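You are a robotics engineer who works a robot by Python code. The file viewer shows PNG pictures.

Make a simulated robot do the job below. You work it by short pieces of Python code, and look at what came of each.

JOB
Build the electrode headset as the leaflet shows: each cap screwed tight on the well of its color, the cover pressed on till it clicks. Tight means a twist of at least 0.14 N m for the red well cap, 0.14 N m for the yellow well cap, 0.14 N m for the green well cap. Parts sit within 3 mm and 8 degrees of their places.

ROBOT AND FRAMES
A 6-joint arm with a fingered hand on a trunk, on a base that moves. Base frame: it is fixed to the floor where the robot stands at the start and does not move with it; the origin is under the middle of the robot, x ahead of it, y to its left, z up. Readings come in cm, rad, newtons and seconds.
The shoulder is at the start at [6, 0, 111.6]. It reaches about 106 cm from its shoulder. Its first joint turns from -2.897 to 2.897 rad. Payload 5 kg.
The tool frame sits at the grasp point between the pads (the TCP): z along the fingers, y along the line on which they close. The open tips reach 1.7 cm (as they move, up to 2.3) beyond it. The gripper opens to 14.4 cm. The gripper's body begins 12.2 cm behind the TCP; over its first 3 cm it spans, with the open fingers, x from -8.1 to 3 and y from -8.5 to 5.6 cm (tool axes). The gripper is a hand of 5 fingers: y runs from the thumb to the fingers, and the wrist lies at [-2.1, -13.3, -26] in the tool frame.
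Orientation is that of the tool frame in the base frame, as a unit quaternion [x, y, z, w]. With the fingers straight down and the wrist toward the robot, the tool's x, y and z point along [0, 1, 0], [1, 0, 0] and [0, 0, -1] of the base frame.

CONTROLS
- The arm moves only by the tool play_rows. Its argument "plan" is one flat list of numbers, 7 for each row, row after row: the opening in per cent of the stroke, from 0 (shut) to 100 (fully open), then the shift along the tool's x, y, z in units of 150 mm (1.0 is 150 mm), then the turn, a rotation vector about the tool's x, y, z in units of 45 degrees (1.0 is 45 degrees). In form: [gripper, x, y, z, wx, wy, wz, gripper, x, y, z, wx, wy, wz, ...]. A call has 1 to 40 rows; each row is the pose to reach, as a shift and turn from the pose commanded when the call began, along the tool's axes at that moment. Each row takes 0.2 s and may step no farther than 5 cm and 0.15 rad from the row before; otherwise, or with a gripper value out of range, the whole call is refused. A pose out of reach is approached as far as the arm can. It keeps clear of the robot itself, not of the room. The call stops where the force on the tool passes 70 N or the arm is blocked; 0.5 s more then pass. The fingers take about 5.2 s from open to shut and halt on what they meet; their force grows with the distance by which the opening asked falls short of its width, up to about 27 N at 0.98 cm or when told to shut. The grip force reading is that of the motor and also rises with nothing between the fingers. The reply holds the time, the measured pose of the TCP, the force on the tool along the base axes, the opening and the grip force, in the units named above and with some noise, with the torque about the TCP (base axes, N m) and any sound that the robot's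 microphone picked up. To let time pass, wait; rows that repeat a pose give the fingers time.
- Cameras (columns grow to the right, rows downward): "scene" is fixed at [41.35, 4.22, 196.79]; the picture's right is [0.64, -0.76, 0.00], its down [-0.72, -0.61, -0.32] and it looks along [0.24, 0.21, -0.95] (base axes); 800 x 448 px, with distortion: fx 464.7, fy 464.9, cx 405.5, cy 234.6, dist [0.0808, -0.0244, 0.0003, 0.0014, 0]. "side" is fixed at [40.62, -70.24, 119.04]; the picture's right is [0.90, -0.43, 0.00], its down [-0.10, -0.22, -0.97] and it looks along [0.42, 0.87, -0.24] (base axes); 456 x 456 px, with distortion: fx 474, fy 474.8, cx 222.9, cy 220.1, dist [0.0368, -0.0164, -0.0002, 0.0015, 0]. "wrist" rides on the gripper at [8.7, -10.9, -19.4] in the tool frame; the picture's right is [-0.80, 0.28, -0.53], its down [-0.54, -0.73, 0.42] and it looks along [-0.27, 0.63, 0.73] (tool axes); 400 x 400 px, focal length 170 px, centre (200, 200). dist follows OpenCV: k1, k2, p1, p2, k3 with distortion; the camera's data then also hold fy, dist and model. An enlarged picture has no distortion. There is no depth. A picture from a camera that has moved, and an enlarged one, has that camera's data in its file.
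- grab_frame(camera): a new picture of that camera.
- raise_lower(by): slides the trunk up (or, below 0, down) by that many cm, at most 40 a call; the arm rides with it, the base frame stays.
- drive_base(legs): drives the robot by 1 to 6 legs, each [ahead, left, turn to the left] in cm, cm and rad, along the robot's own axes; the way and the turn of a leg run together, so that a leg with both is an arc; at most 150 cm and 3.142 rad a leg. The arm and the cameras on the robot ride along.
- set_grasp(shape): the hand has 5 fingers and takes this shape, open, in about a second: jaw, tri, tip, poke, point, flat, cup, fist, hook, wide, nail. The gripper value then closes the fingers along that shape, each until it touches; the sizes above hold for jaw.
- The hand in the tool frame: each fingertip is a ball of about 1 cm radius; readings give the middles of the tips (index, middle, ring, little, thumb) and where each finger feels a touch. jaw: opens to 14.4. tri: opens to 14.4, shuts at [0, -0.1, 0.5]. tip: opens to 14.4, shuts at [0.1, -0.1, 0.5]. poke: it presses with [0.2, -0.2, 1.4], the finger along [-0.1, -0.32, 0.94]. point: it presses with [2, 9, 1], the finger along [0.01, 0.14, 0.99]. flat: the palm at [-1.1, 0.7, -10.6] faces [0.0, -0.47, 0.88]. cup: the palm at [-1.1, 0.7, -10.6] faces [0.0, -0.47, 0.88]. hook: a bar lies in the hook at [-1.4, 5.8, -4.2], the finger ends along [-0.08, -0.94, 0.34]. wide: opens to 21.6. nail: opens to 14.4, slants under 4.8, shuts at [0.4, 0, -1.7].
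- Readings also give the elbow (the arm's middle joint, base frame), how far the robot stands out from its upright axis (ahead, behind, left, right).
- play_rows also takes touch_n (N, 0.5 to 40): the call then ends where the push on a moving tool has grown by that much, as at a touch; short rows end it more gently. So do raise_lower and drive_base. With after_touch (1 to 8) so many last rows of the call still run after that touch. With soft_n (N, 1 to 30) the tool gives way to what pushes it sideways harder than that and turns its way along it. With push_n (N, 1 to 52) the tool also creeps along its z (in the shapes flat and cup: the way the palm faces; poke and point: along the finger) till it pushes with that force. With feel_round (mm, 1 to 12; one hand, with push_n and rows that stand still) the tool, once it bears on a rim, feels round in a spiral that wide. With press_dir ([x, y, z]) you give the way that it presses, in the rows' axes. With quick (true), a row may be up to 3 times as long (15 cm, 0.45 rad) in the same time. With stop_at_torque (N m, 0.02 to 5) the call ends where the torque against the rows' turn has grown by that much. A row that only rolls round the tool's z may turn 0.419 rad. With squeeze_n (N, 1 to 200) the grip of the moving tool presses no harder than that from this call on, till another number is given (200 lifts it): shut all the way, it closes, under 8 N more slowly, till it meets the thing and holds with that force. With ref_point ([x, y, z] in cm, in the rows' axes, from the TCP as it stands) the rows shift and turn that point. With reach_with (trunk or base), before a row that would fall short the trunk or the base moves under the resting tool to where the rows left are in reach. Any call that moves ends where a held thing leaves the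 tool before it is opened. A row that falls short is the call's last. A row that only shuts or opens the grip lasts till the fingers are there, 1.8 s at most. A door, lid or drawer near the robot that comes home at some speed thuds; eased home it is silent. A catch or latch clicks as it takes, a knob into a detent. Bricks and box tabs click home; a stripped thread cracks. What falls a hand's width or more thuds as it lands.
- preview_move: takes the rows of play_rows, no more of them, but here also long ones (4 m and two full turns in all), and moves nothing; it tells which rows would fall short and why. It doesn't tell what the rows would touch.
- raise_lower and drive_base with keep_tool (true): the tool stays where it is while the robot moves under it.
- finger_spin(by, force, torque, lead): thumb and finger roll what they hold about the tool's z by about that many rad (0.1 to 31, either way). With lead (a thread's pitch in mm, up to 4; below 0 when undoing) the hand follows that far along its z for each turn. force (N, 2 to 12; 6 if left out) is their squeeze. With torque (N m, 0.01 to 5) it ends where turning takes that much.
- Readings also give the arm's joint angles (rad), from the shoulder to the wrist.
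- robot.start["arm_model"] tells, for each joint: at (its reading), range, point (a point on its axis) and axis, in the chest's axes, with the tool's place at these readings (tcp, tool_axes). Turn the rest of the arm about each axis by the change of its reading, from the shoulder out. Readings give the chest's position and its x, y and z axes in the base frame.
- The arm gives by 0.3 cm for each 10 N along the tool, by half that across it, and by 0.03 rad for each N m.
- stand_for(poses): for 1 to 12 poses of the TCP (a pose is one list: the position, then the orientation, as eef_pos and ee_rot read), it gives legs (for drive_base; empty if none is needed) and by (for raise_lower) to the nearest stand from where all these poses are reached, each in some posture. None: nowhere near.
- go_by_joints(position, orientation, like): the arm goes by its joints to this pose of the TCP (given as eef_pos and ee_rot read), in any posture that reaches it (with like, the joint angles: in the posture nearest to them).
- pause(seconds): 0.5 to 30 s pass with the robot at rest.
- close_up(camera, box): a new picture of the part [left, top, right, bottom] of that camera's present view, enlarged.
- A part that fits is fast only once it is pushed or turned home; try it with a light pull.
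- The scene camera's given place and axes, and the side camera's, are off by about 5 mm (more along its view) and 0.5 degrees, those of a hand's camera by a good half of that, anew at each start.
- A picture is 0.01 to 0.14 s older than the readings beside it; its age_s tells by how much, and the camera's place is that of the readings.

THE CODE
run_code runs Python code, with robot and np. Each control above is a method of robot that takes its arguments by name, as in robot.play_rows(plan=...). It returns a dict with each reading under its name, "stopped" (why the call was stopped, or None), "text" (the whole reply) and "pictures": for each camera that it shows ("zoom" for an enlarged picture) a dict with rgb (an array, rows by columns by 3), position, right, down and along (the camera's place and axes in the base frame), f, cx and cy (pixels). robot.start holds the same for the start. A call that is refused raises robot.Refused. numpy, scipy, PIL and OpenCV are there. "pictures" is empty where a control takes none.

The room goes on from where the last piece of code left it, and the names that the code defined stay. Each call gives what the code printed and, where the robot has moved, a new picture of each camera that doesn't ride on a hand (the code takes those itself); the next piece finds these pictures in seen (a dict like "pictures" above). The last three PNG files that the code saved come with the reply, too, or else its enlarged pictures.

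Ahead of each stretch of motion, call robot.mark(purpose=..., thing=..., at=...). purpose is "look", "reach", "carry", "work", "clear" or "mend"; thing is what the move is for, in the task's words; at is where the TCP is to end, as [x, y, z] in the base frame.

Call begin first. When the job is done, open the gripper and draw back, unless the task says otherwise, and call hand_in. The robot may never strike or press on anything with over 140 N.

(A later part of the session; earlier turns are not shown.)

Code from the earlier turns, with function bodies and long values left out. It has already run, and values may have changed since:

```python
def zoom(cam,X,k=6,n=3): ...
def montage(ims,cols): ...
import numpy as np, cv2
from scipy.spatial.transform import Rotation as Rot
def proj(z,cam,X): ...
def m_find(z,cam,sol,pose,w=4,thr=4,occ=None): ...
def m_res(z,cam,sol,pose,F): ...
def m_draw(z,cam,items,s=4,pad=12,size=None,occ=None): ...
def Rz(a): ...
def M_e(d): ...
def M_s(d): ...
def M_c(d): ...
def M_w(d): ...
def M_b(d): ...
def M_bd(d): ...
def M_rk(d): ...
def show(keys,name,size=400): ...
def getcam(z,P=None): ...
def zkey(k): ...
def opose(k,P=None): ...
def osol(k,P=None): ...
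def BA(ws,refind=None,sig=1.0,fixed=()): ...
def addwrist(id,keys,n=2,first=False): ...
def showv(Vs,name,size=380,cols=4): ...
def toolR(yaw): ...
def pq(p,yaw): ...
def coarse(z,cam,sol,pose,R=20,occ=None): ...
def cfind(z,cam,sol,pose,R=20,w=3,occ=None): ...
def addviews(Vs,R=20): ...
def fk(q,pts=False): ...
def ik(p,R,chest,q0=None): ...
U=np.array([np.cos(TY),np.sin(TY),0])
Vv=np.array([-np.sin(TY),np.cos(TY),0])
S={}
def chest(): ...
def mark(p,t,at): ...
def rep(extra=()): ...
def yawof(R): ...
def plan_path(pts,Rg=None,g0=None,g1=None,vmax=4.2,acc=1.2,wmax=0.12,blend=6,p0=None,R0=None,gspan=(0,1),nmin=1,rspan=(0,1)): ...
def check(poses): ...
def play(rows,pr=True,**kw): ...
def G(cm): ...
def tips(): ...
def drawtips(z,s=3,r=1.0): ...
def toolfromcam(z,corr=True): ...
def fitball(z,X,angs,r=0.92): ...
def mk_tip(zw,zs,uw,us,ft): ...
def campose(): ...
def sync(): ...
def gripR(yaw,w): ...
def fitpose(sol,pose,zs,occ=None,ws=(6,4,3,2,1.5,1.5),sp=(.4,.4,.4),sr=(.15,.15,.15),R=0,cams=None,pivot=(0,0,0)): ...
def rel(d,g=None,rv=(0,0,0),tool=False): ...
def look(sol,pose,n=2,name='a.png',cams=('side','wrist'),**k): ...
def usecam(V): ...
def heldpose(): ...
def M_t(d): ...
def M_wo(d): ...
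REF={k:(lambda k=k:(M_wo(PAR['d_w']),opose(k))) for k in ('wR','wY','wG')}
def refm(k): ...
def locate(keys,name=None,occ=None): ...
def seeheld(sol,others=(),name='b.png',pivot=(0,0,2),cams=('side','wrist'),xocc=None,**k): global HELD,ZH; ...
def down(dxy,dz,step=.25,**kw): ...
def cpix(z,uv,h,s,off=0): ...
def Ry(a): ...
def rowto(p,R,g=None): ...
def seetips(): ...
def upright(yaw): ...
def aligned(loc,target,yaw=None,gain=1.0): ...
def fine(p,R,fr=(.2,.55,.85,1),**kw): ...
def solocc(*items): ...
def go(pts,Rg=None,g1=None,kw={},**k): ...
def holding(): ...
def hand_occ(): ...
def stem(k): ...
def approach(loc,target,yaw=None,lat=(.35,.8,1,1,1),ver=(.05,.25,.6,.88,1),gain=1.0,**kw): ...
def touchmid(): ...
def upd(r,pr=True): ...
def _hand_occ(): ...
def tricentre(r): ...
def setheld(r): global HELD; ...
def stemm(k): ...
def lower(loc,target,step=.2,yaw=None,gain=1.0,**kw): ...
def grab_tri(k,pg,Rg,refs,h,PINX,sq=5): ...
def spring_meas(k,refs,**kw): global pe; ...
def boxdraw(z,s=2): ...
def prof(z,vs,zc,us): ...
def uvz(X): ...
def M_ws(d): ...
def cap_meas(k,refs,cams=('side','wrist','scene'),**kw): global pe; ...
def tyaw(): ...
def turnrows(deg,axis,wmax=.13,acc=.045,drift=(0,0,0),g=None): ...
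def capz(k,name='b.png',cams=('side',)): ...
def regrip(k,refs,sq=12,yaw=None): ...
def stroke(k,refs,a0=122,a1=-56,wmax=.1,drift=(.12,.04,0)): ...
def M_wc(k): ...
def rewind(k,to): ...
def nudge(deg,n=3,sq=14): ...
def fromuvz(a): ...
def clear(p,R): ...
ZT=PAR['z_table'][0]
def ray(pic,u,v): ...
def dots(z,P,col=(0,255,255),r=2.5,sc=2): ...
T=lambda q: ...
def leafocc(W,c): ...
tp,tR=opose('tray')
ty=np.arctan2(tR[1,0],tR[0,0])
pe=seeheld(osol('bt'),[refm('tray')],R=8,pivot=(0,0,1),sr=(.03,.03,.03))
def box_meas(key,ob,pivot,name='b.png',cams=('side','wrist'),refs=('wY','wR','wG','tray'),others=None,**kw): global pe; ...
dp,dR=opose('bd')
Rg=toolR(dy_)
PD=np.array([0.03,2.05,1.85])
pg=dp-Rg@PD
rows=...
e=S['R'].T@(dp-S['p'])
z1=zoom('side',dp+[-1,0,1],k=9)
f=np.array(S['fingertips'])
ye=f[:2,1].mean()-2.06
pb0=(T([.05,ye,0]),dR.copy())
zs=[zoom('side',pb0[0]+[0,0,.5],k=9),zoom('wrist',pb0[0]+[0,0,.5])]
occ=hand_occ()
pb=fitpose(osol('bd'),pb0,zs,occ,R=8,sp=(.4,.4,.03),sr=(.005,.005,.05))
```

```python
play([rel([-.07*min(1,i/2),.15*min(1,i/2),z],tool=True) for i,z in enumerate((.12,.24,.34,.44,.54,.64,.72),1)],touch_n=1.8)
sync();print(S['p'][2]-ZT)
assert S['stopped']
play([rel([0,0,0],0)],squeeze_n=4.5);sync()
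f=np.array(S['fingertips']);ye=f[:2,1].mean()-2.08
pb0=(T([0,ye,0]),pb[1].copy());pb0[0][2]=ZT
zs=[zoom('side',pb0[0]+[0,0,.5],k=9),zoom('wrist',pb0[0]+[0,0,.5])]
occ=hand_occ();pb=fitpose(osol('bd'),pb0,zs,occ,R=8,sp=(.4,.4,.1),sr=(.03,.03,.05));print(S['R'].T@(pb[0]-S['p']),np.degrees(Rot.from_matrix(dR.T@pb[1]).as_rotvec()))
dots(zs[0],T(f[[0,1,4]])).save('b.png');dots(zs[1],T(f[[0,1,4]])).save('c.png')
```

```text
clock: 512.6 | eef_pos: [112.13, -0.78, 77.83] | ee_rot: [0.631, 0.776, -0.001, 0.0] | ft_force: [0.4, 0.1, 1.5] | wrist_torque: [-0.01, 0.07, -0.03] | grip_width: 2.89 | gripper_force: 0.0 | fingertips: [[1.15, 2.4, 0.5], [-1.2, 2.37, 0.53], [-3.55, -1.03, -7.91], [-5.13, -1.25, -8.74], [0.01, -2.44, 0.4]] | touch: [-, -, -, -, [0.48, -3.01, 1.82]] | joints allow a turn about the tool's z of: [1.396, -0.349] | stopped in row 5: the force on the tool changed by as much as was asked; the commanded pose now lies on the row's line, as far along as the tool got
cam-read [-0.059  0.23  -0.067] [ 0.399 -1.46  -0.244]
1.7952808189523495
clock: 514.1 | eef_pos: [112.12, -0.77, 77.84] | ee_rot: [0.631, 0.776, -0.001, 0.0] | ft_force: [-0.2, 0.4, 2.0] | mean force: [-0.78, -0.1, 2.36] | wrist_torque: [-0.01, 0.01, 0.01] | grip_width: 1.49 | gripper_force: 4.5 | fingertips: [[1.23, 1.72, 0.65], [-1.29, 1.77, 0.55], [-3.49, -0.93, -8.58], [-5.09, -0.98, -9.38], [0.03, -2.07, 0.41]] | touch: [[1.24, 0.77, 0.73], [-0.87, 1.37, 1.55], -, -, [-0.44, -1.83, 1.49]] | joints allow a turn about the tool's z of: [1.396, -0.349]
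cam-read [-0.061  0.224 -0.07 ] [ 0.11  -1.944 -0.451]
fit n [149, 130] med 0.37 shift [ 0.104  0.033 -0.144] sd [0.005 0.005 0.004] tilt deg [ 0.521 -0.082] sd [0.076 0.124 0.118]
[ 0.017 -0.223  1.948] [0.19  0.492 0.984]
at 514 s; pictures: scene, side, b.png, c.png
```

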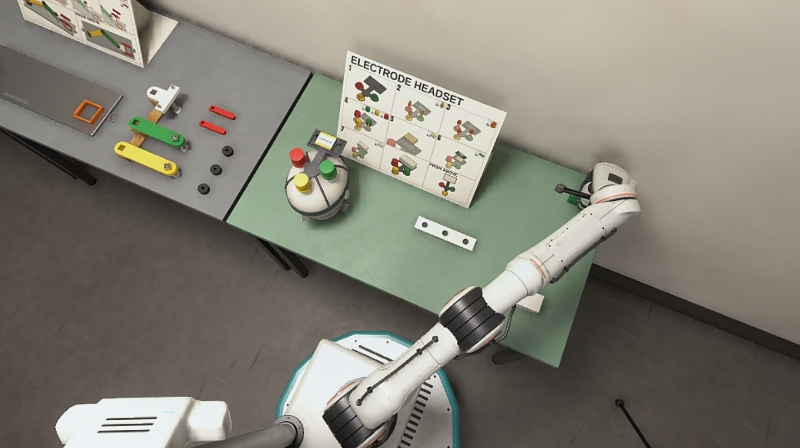

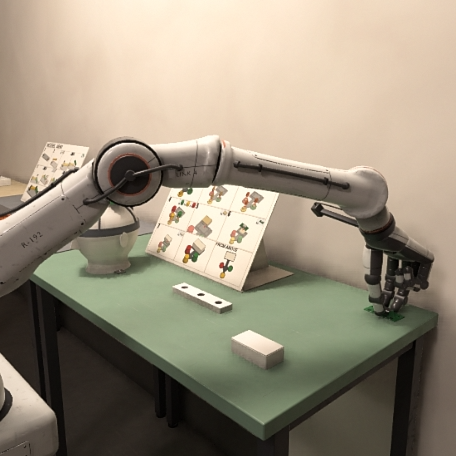

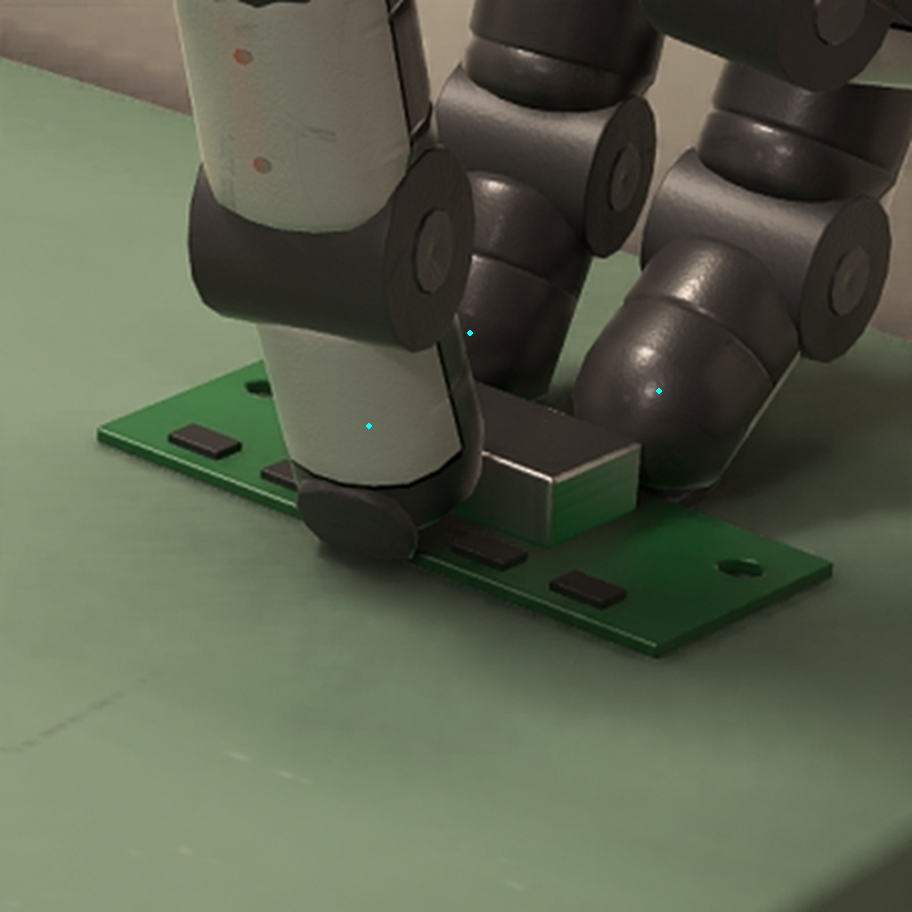

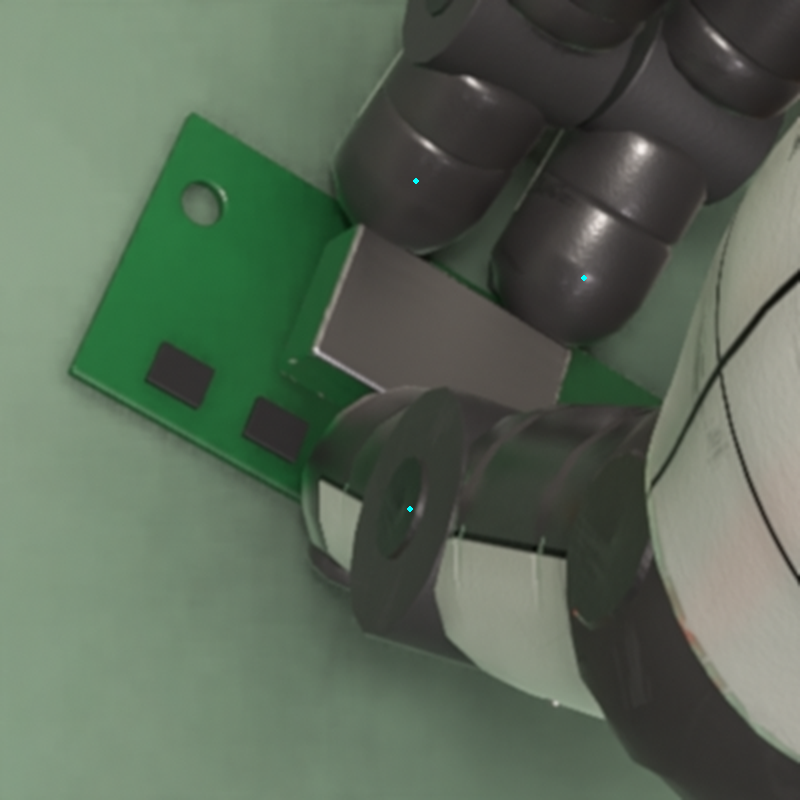

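```python
HELD=(np.array([.02,-.35,1.80]),S['R'].T@pb[1])
pi_,Ri=aligned((0,0,0),tp+[0,0,.81],ty)
mark('carry','board',pi_)
play([rel([0,0,z]) for z in (.15,.45,.9,1.35,1.6)]);sync()
f=np.array(S['fingertips']);pb0=heldpose()
zs=[zoom('side',pb0[0]+[0,0,.5],k=9),zoom('wrist',pb0[0]+[0,0,.5])]
occ=hand_occ();pb=fitpose(osol('bd'),pb0,zs,occ,R=8,sp=(.4,.4,.3),sr=(.06,.06,.05));print(S['R'].T@(pb[0]-S['p']),np.degrees(Rot.from_matrix(dR.T@pb[1]).as_rotvec()))
dots(zs[0],T(f[[0,1,4]])).save('b.png');dots(zs[1],T(f[[0,1,4]])).save('c.png')
```

```text
clock: 515.4 | eef_pos: [112.13, -0.76, 79.36] | ee_rot: [0.631, 0.776, -0.001, 0.0] | ft_force: [-0.7, 0.1, 0.2] | wrist_torque: [0.0, -0.02, 0.0] | grip_width: 1.44 | gripper_force: 4.9 | fingertips: [[1.23, 1.72, 0.65], [-1.29, 1.77, 0.55], [-3.58, -0.77, -8.93], [-5.18, -0.92, -9.73], [0.02, -1.91, 0.42]] | touch: [[1.26, 0.74, 0.67], [-0.72, 1.37, 1.58], -, -, [-0.57, -1.91, 1.41]] | joints allow a turn about the tool's z of: [1.396, -0.349]
cam-read [ 0.057  0.121 -0.046] [ 1.118 -2.464  1.885]
fit n [149, 134] med 0.45 shift [ 0.129  0.015 -0.189] sd [0.006 0.005 0.004] tilt deg [ 0.217 -0.048] sd [0.075 0.131 0.12 ]
[ 0.009 -0.22   1.988] [ 0.091  0.203 -0.179]
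at 515 s; pictures: scene, side, b.png, c.png
```

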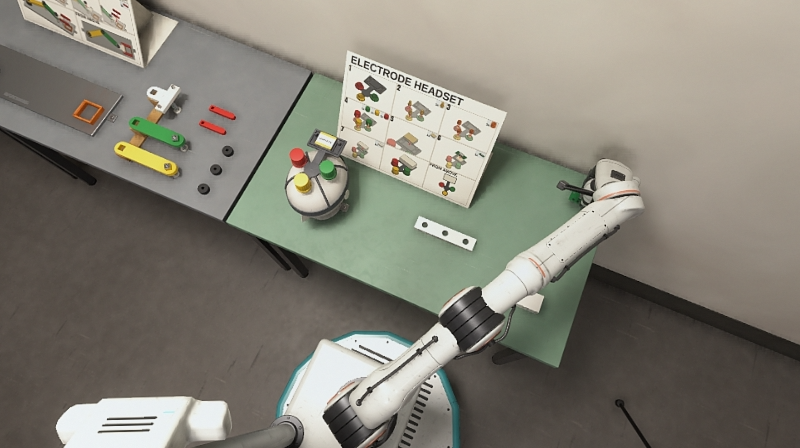

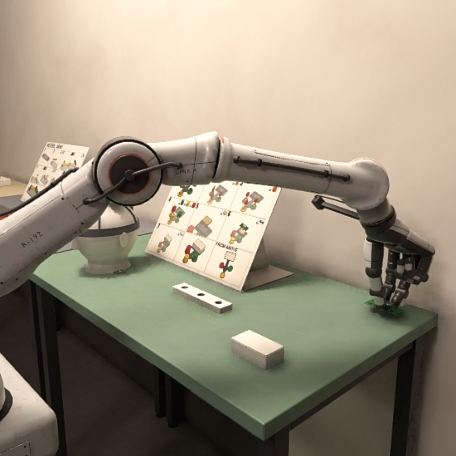

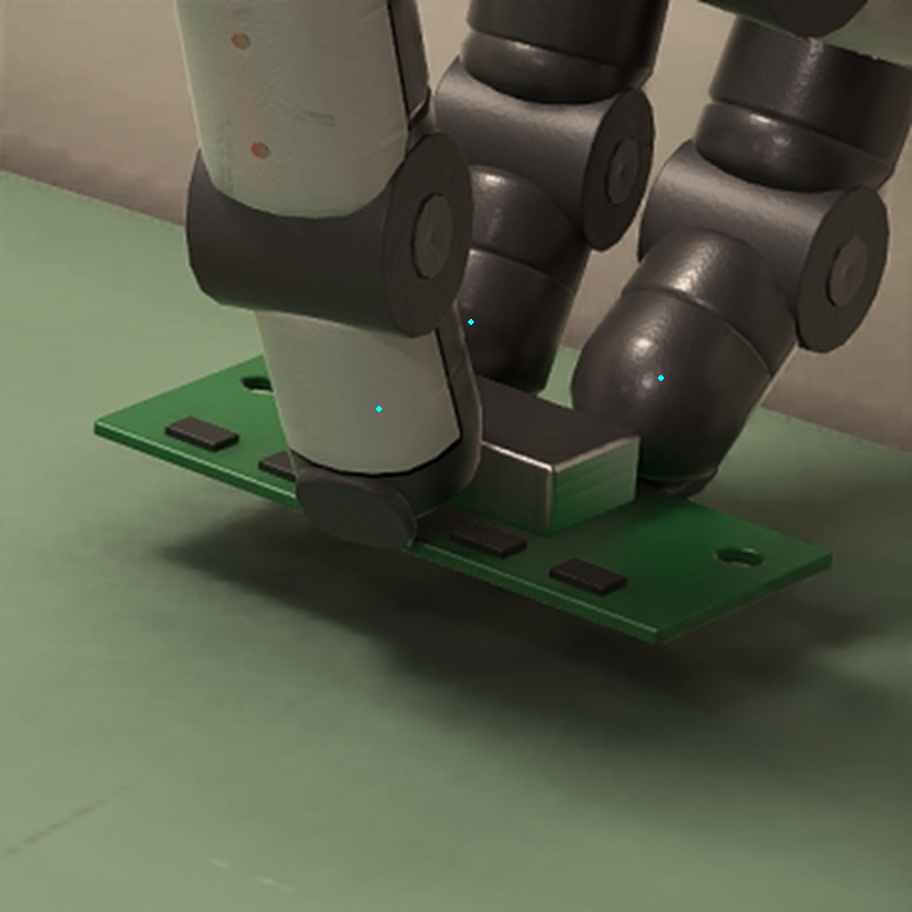

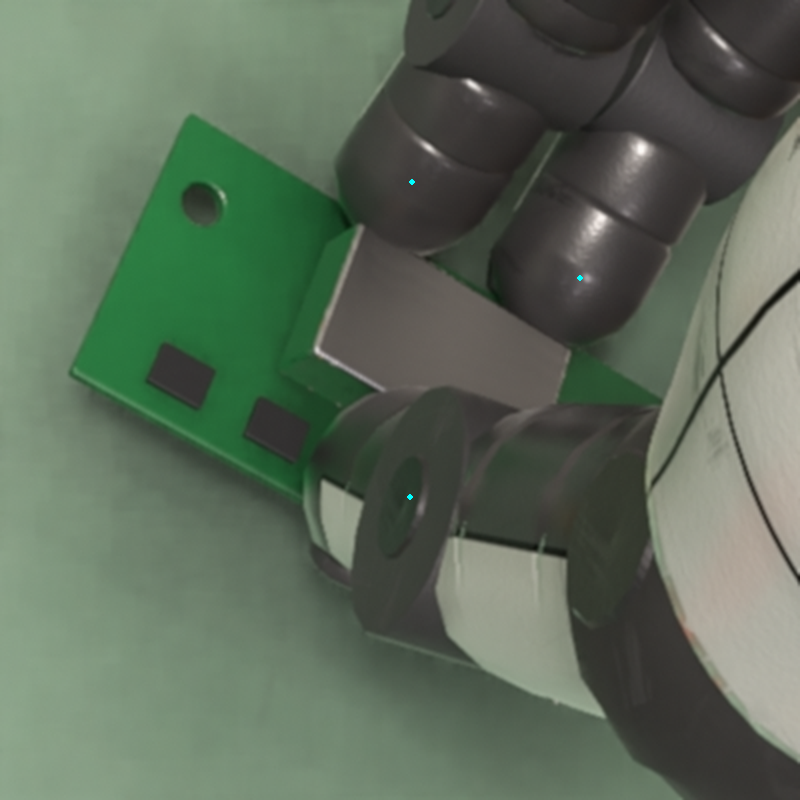

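```python
HELD=(np.array([.05,-.28,1.82]),S['R'].T@pb[1])
pi_,Ri=aligned((0,0,0),tp+[0,0,2.5],ty)
p0=S['p'].copy()
pts=[p0+[0,0,5]-5*U+2*Vv,fromuvz([88,-10,95]),pi_-16*Vv+[0,0,2.5],pi_+[0,0,2.5],pi_]
rows,poses=plan_path(pts,Ri,rspan=(0.1,.8),blend=7,acc=.7,vmax=3.6)
print([clear(p,R)[0] for p,R in poses]);assert min(clear(p,R)[0] for p,R in poses)>4
go(pts,Ri,rspan=(0.1,.8),blend=7,acc=.7,vmax=3.6)
BD=[('box',-1.9,1.9,-3.87,3.87,-.03,.2,''),('box',-.6,1.3,-1.65,1.65,.1,1.06,'')]
REF['tray']=lambda:(osol('tray')+[('box',-1.753,1.753,-2.178+.08,2.178+.08,-.278,.793,'T')],opose('tray'))
d,r=box_meas('bd',BD,(0,0,.5),R=8,ws=(4,3,2,1.5,1.5),sr=(.03,.03,.03))
```

```text
[np.float64(17.51), np.float64(17.69), np.float64(18.13), np.float64(18.66), np.float64(19.16), np.float64(18.94), np.float64(16.37), np.float64(14.25), np.float64(12.18), np.float64(10.82), np.float64(10.32), np.float64(9.78), np.float64(9.55), np.float64(10.02), np.float64(10.56), np.float64(11.1), np.float64(11.64), np.float64(12.18), np.float64(12.63), np.float64(12.94), np.float64(13.1), np.float64(13.14), np.float64(13.11), np.float64(13.0), np.float64(12.7), np.float64(12.14), np.float64(11.9)]
rows 27 err 0.0 qmin [-0.653 -0.094  0.934 -0.788  0.859 -0.835] qmax [0.504 0.826 1.779 0.109 1.288 0.427] step 0.11
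clock: 522.0 | eef_pos: [73.83, 56.93, 99.26] | ee_rot: [0.598, 0.802, 0.001, 0.004] | ft_force: [-0.5, -0.1, 0.2] | wrist_torque: [0.0, 0.01, 0.0] | grip_width: 1.44 | gripper_force: 4.3 | fingertips: [[1.23, 1.72, 0.65], [-1.29, 1.77, 0.55], [-3.58, -0.77, -8.93], [-5.18, -0.92, -9.73], [0.02, -1.91, 0.42]] | touch: [[1.28, 0.82, 0.77], [-0.7, 1.4, 1.58], -, -, [-0.55, -1.85, 1.41]] | joints allow a turn about the tool's z of: [1.222, -2.094]
locate [-0.023  0.054  0.115  0.802  0.963  1.38 ] [(121, 0.47), (117, 0.48), (120, 0.46), (129, 0.68)]
pose-read [ 0.099  0.031 -0.064]
fit n [150, 136] med 0.53 shift [ 0.088 -0.069 -0.12 ] sd [0.008 0.006 0.006] tilt deg [1.785 1.011] sd [0.16  0.181 0.178]
HELD pivot [-0.043 -0.216  1.441]
OFF [ 0.026 -0.206  1.942] [-0.476  1.996 -0.412]
at 522 s; pictures: scene, side, b.png
```

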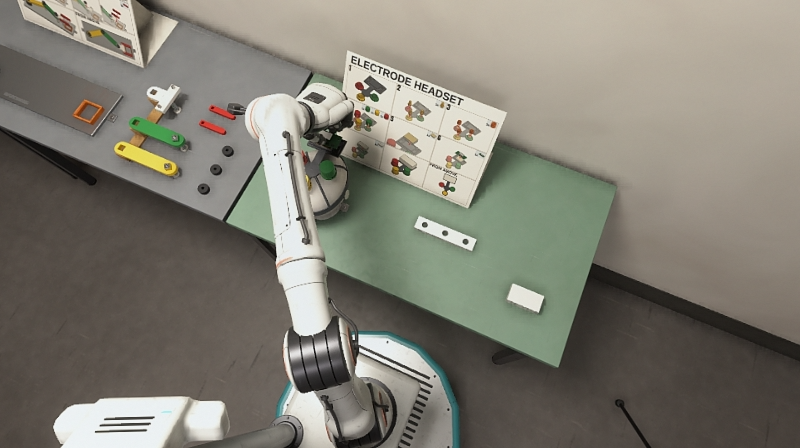

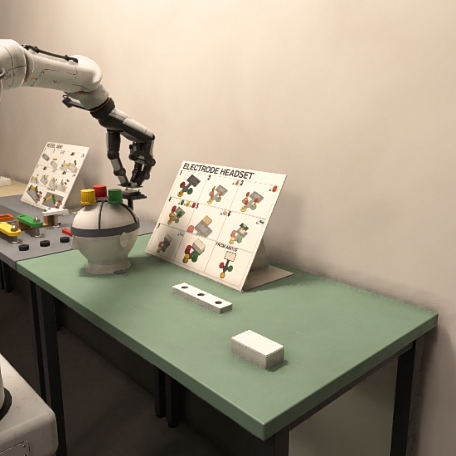

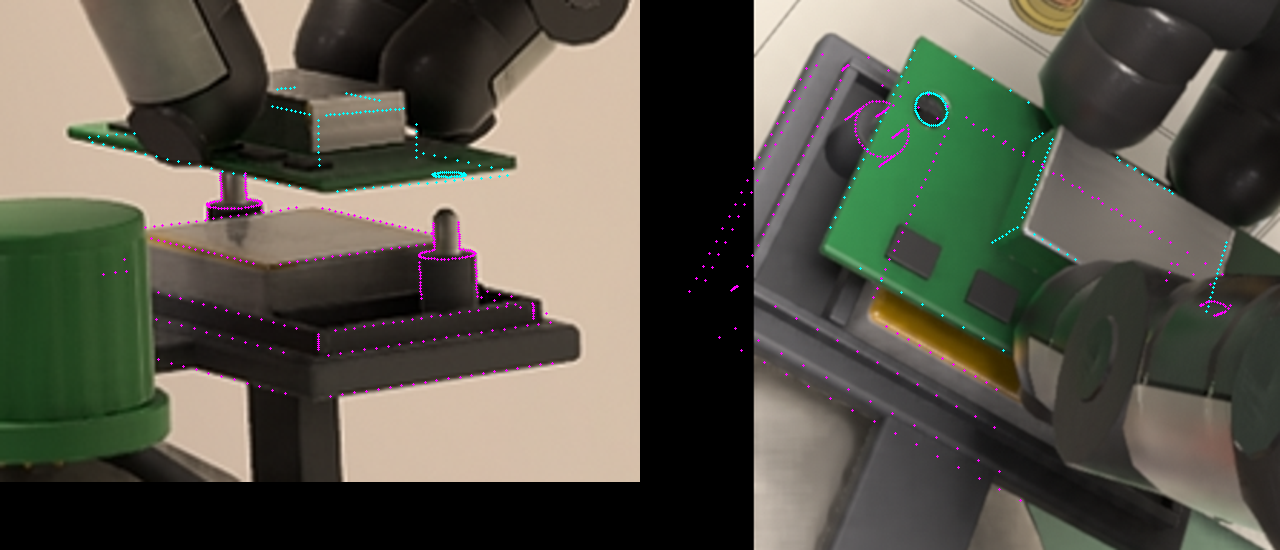

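```python
sb=osol('bd');SB=[('box',-1.815,1.815,-3.775,3.775,0,.164,'TB')]+sb[1:]
occ=(lambda W,c,a=hand_occ(),b=solocc(refm('wG'),refm('wR')):a(W,c)|b(W,c))
g0=(pe[0]+[0,0,.21]+tR@[-.11,.09,0],tR.copy())
p1=fitpose(SB,g0,ZH,occ,ws=(3,2,1.5,1.5,1.5),sr=(.02,.02,.02),pivot=(0,0,.5))
print(tR.T@(p1[0]-tp),np.degrees(Rot.from_matrix(tR.T@p1[1]).as_rotvec()))
montage([m_draw(z,getcam(z),[(SB,p1),refm('tray')],size=900,pad=30,occ=occ) for z in ZH],2).save('b.png')
for s in (1,-1): print('hole',tR.T@(p1[0]+p1[1]@[.844,s*3.19,0]-tp))
```

```text
fit n [182, 165] med 0.36 shift [ 0.012 -0.005  0.042] sd [0.007 0.005 0.005] tilt deg [ 0.075 -0.118] sd [0.127 0.154 0.143]
[-0.074 -0.122  2.194] [0.135 0.038 1.048]
hole [0.711 3.082 2.201]
hole [ 0.828 -3.296  2.186]
at 522 s; pictures: b.png
```

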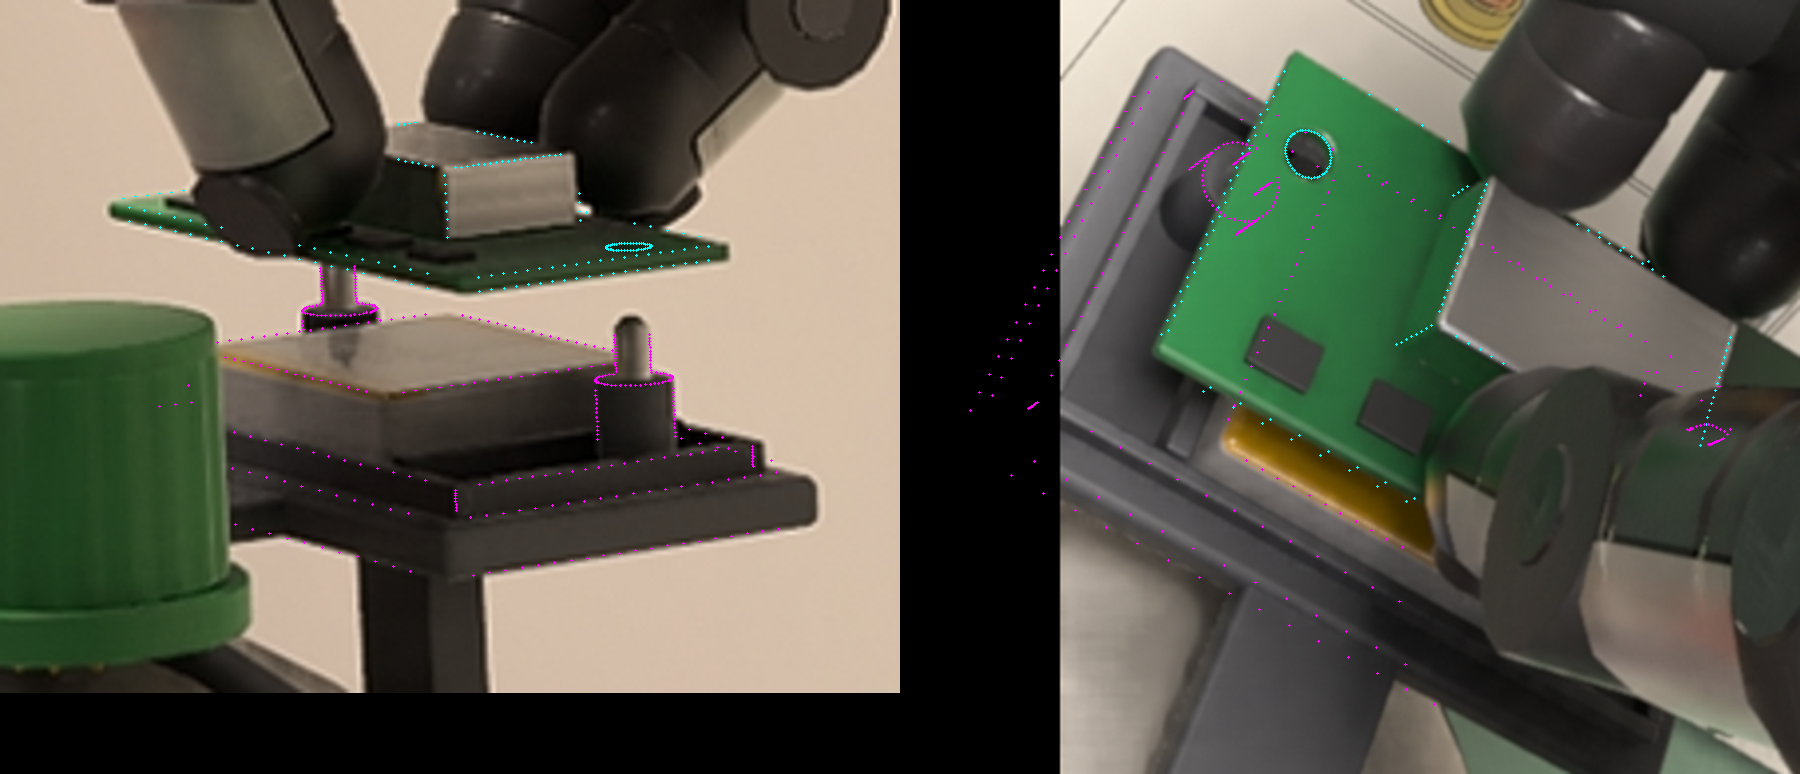

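```python
HELD=(S['R'].T@(p1[0]-S['p']),S['R'].T@p1[1])
def box_meas(sol,ob,pivot,name='b.png',cams=('side','wrist'),refs=('wY','wR','wG','tray'),others=None,size=900,**kw):
    global pe
    occ=(lambda W,c,a=hand_occ(),b=solocc((ob,heldpose())):a(W,c)|b(W,c))
    locate(list(refs),occ=occ)
    kk=dict(sr=(.02,.02,.02),ws=(3,2,1.5,1.5),xocc=solocc(refm('wG'),refm('wR')));kk.update(kw)
    pe=seeheld(sol,others or [refm('tray')],name=name,pivot=pivot,cams=cams,**kk)
    o2=(lambda W,c,a=hand_occ(),b=kk['xocc']:a(W,c)|b(W,c))
    montage([m_draw(z,getcam(z),[(sol,pe)]+(others or [refm('tray')]),size=size,pad=30,occ=o2) for z in ZH],len(ZH)).save(name)
    d=tR.T@(pe[0]-tp);r=np.degrees(Rot.from_matrix(tR.T@pe[1]).as_rotvec());print('OFF',d,r);return d,r
lower((0,0,0),tp+tR@[.01,-.015,1.62],step=.14,yaw=ty,gain=.85,touch_n=1.8)
d,r=box_meas(SB,BD,(0,0,.5))
for s in (1,-1): print('hole',tR.T@(pe[0]+pe[1]@[.844,s*3.19,0]-tp))
```

```text
clock: 523.4 | eef_pos: [73.91, 57.11, 98.86] | ee_rot: [0.605, 0.796, 0.0, 0.004] | ft_force: [1.1, -0.3, 0.2] | wrist_torque: [-0.01, -0.01, -0.01] | grip_width: 1.44 | gripper_force: 4.7 | fingertips: [[1.23, 1.72, 0.65], [-1.29, 1.77, 0.55], [-3.58, -0.77, -8.93], [-5.18, -0.92, -9.73], [0.02, -1.91, 0.42]] | touch: [[1.16, 0.82, 0.69], [-0.72, 1.43, 1.6], -, -, [-0.54, -1.79, 1.4]] | joints allow a turn about the tool's z of: [1.222, -2.094]
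locate [-0.008  0.093  0.051 -0.346  0.886  1.634] [(120, 0.48), (110, 0.56), (118, 0.51), (104, 0.91)]
pose-read [ 0.064 -0.031 -0.103]
fit n [185, 163] med 0.41 shift [-0.025  0.005  0.032] sd [0.007 0.005 0.005] tilt deg [ 0.085 -0.03 ] sd [0.125 0.16  0.147]
HELD pivot [ 0.045 -0.354  1.156]
OFF [-0.024 -0.007  1.788] [ 0.053  0.073 -0.036]
hole [0.822 3.183 1.79 ]
hole [ 0.818 -3.197  1.784]
at 523 s; pictures: scene, side, b.png
```

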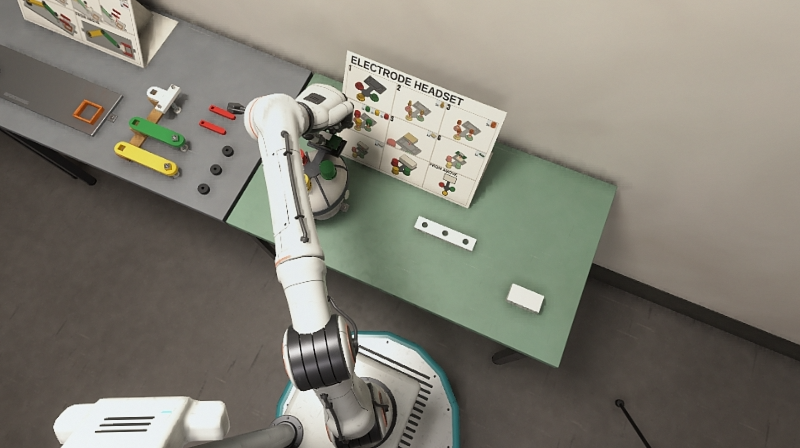

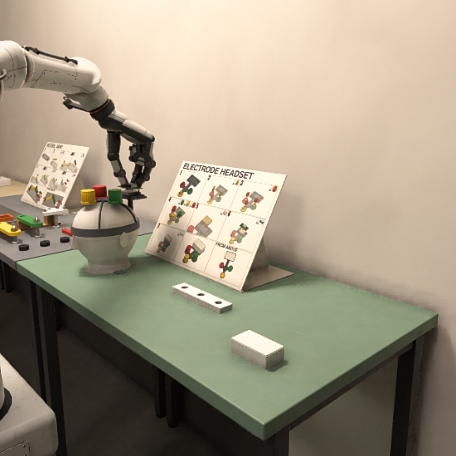

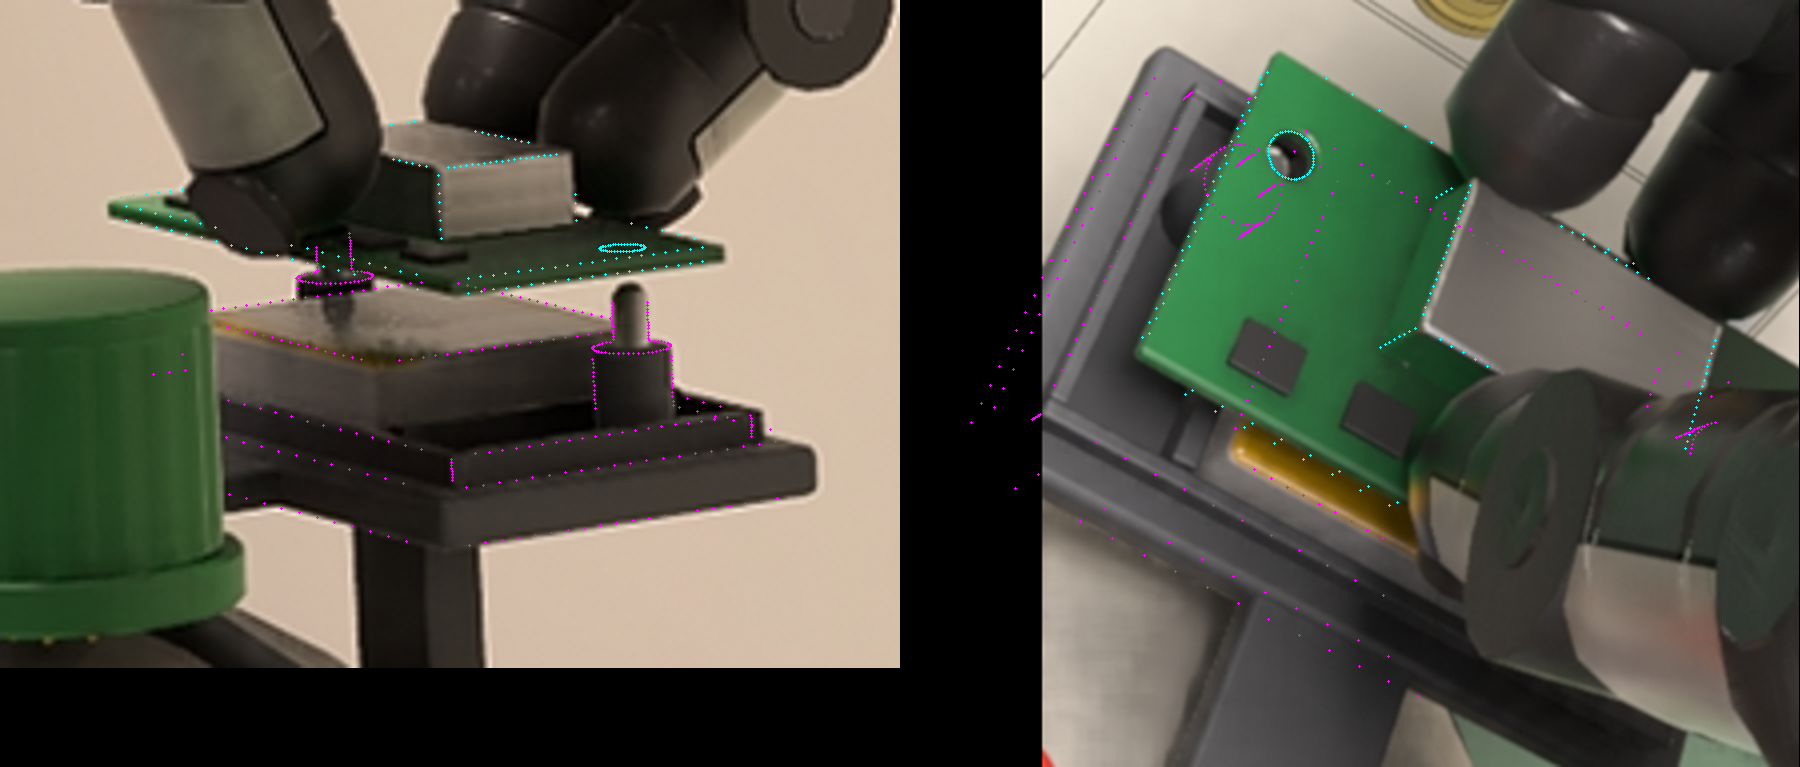

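```python
down((tR@[.04,-.005,0])[:2],1.25,step=.125,touch_n=1.8)
d,r=box_meas(SB,BD,(0,0,.5))
for s in (1,-1): print('hole',tR.T@(pe[0]+pe[1]@[.844,s*3.19,0]-tp))
```

```text
clock: 525.8 | eef_pos: [73.99, 57.18, 97.92] | ee_rot: [0.605, 0.796, 0.0, 0.003] | ft_force: [-0.7, 1.1, 0.5] | wrist_torque: [0.0, 0.0, 0.02] | grip_width: 1.44 | gripper_force: 4.8 | fingertips: [[1.23, 1.72, 0.65], [-1.29, 1.77, 0.55], [-3.58, -0.77, -8.93], [-5.18, -0.92, -9.73], [0.02, -1.91, 0.42]] | touch: [[1.19, 0.84, 0.69], [-0.7, 1.45, 1.57], -, -, [-0.64, -1.78, 1.31]] | joints allow a turn about the tool's z of: [1.222, -2.094] | stopped in row 9: the force on the tool changed by as much as was asked; the commanded pose now lies on the row's line, as far along as the tool got
locate [0.041 0.096 0.096 0.933 0.86  0.278] [(120, 0.48), (116, 0.57), (121, 0.52), (91, 0.54)]
pose-read [ 0.032 -0.115 -0.07 ]
fit n [163, 159] med 0.45 shift [-0.008 -0.02   0.013] sd [0.007 0.005 0.006] tilt deg [ 0.593 -0.192] sd [0.144 0.196 0.157]
HELD pivot [ 0.029 -0.367  1.142]
OFF [ 0.004 -0.047  0.894] [0.352 0.514 0.29 ]
hole [0.832 3.147 0.906]
hole [ 0.864 -3.233  0.866]
at 526 s; pictures: scene, side, b.png
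```

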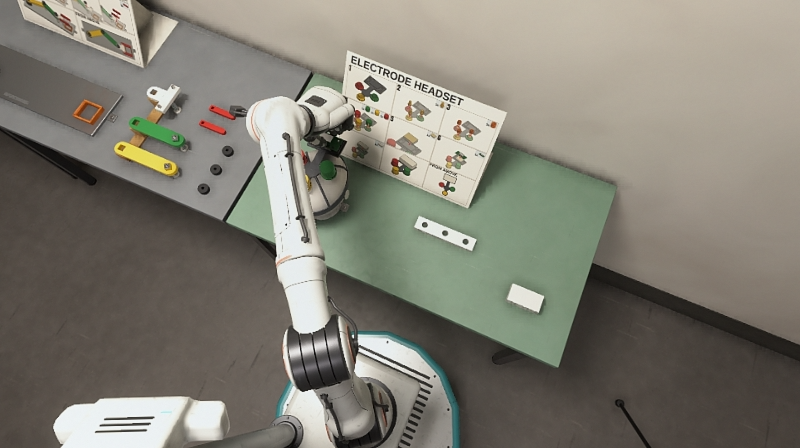

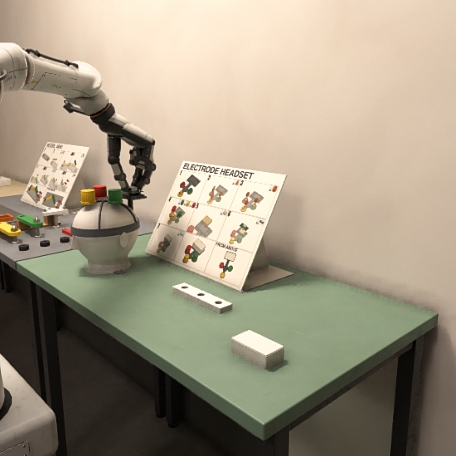

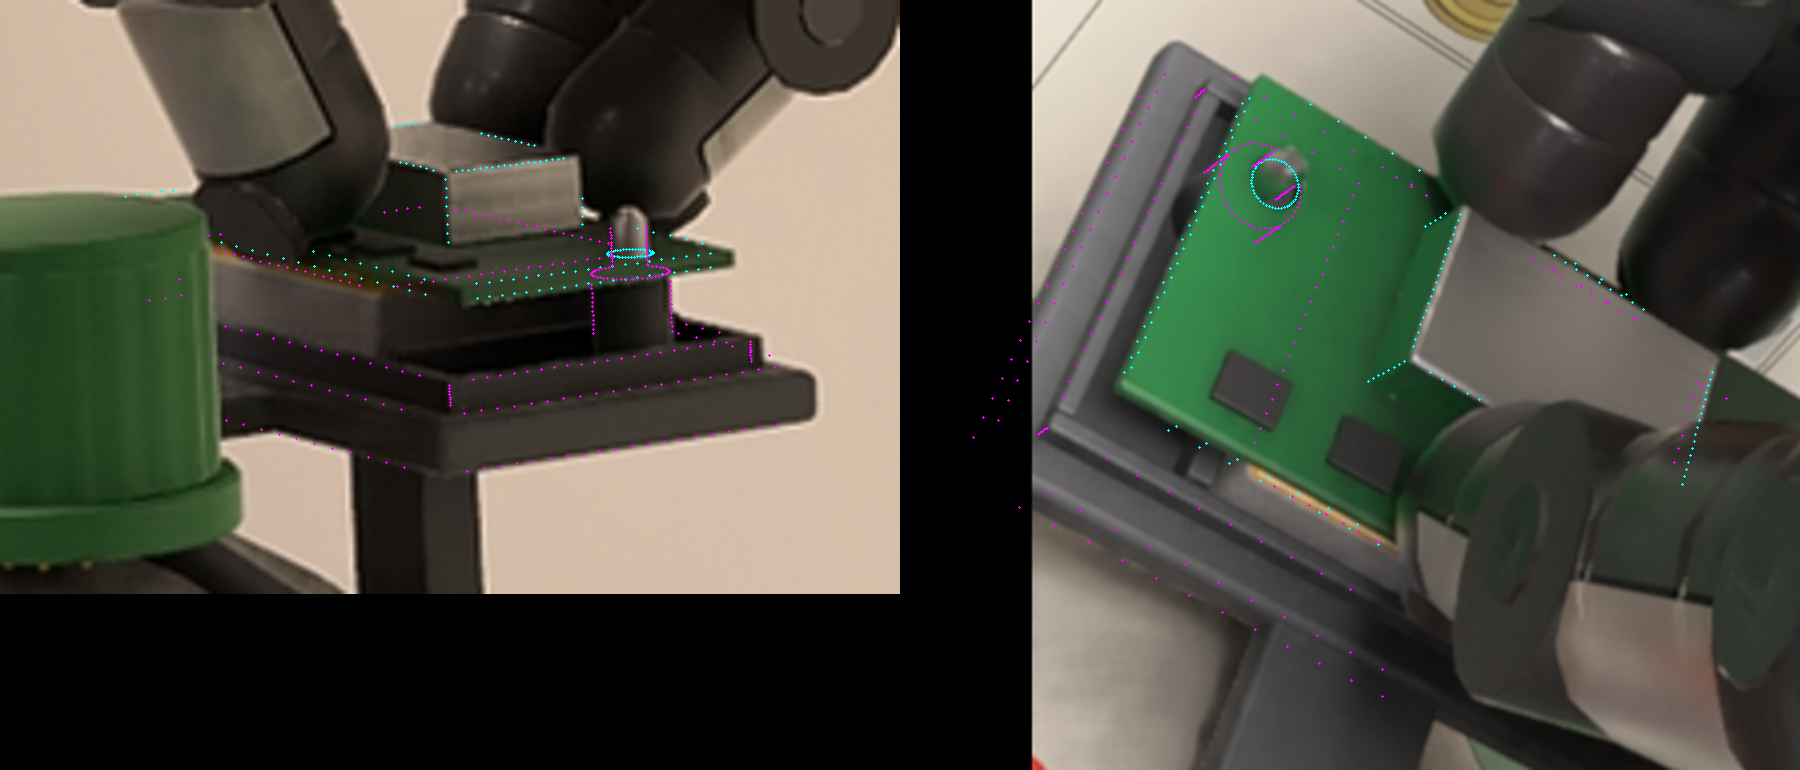

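```python
play([rel([0,0,0])]*4,push_n=3)
d,r=box_meas(SB,BD,(0,0,.5),name='a.png')
mark('clear','board',S['p']+[0,0,6])
play([rel([0,0,0],G(3.6))])
d,r=box_meas(SB,BD,(0,0,.5))
for s in (1,-1): print('hole',tR.T@(pe[0]+pe[1]@[.844,s*3.19,0]-tp))
```

```text
clock: 526.8 | eef_pos: [74.01, 57.18, 97.9] | ee_rot: [0.605, 0.796, 0.0, 0.003] | ft_force: [-1.2, 1.5, 3.0] | mean force: [-0.86, 1.03, 2.52] | wrist_torque: [-0.01, 0.02, -0.01] | grip_width: 1.44 | gripper_force: 4.2 | fingertips: [[1.23, 1.72, 0.65], [-1.29, 1.77, 0.55], [-3.58, -0.77, -8.93], [-5.18, -0.92, -9.73], [0.02, -1.91, 0.42]] | touch: [[1.2, 0.74, 0.63], [-0.73, 1.47, 1.59], -, -, [-0.65, -1.8, 1.31]] | joints allow a turn about the tool's z of: [1.222, -2.094]
locate [0.032 0.096 0.093 0.788 1.283 0.326] [(119, 0.5), (116, 0.64), (120, 0.5), (92, 0.67)]
pose-read [ 0.033 -0.115 -0.073]
fit n [171, 164] med 0.51 shift [-0.017  0.003  0.016] sd [0.007 0.005 0.006] tilt deg [ 0.175 -0.384] sd [0.151 0.197 0.158]
HELD pivot [ 0.035 -0.382  1.126]
OFF [ 0.013 -0.046  0.886] [0.418 0.058 0.46 ]
clock: 528.0 | eef_pos: [73.89, 57.02, 97.91] | ee_rot: [0.605, 0.796, 0.0, 0.004] | ft_force: [-0.4, -0.3, 0.4] | mean force: [-0.48, 0.25, 0.74] | wrist_torque: [0.04, -0.03, -0.01] | grip_width: 3.68 | gripper_force: 0.0 | fingertips: [[1.32, 2.78, 0.55], [-1.21, 2.79, 0.51], [-3.6, -0.93, -7.91], [-5.14, -1.2, -8.71], [0.05, -2.92, 0.41]] | joints allow a turn about the tool's z of: [1.222, -2.094]
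locate [0.053 0.035 0.139 1.282 1.681 1.658] [(120, 0.48), (117, 0.74), (85, 0.56), (92, 0.84)]
pose-read [ 0.197  0.01  -0.218]
fit n [200, 218] med 0.42 shift [-0.101  0.022  0.136] sd [0.005 0.004 0.005] tilt deg [-0.136 -0.548] sd [0.118 0.167 0.133]
HELD pivot [ 0.082 -0.473  0.989]
OFF [-0.044 -0.044  0.888] [ 0.486 -0.287  0.563]
hole [0.769 3.154 0.919]
hole [ 0.832 -3.226  0.865]
at 528 s; pictures: scene, side, a.png, b.png
```

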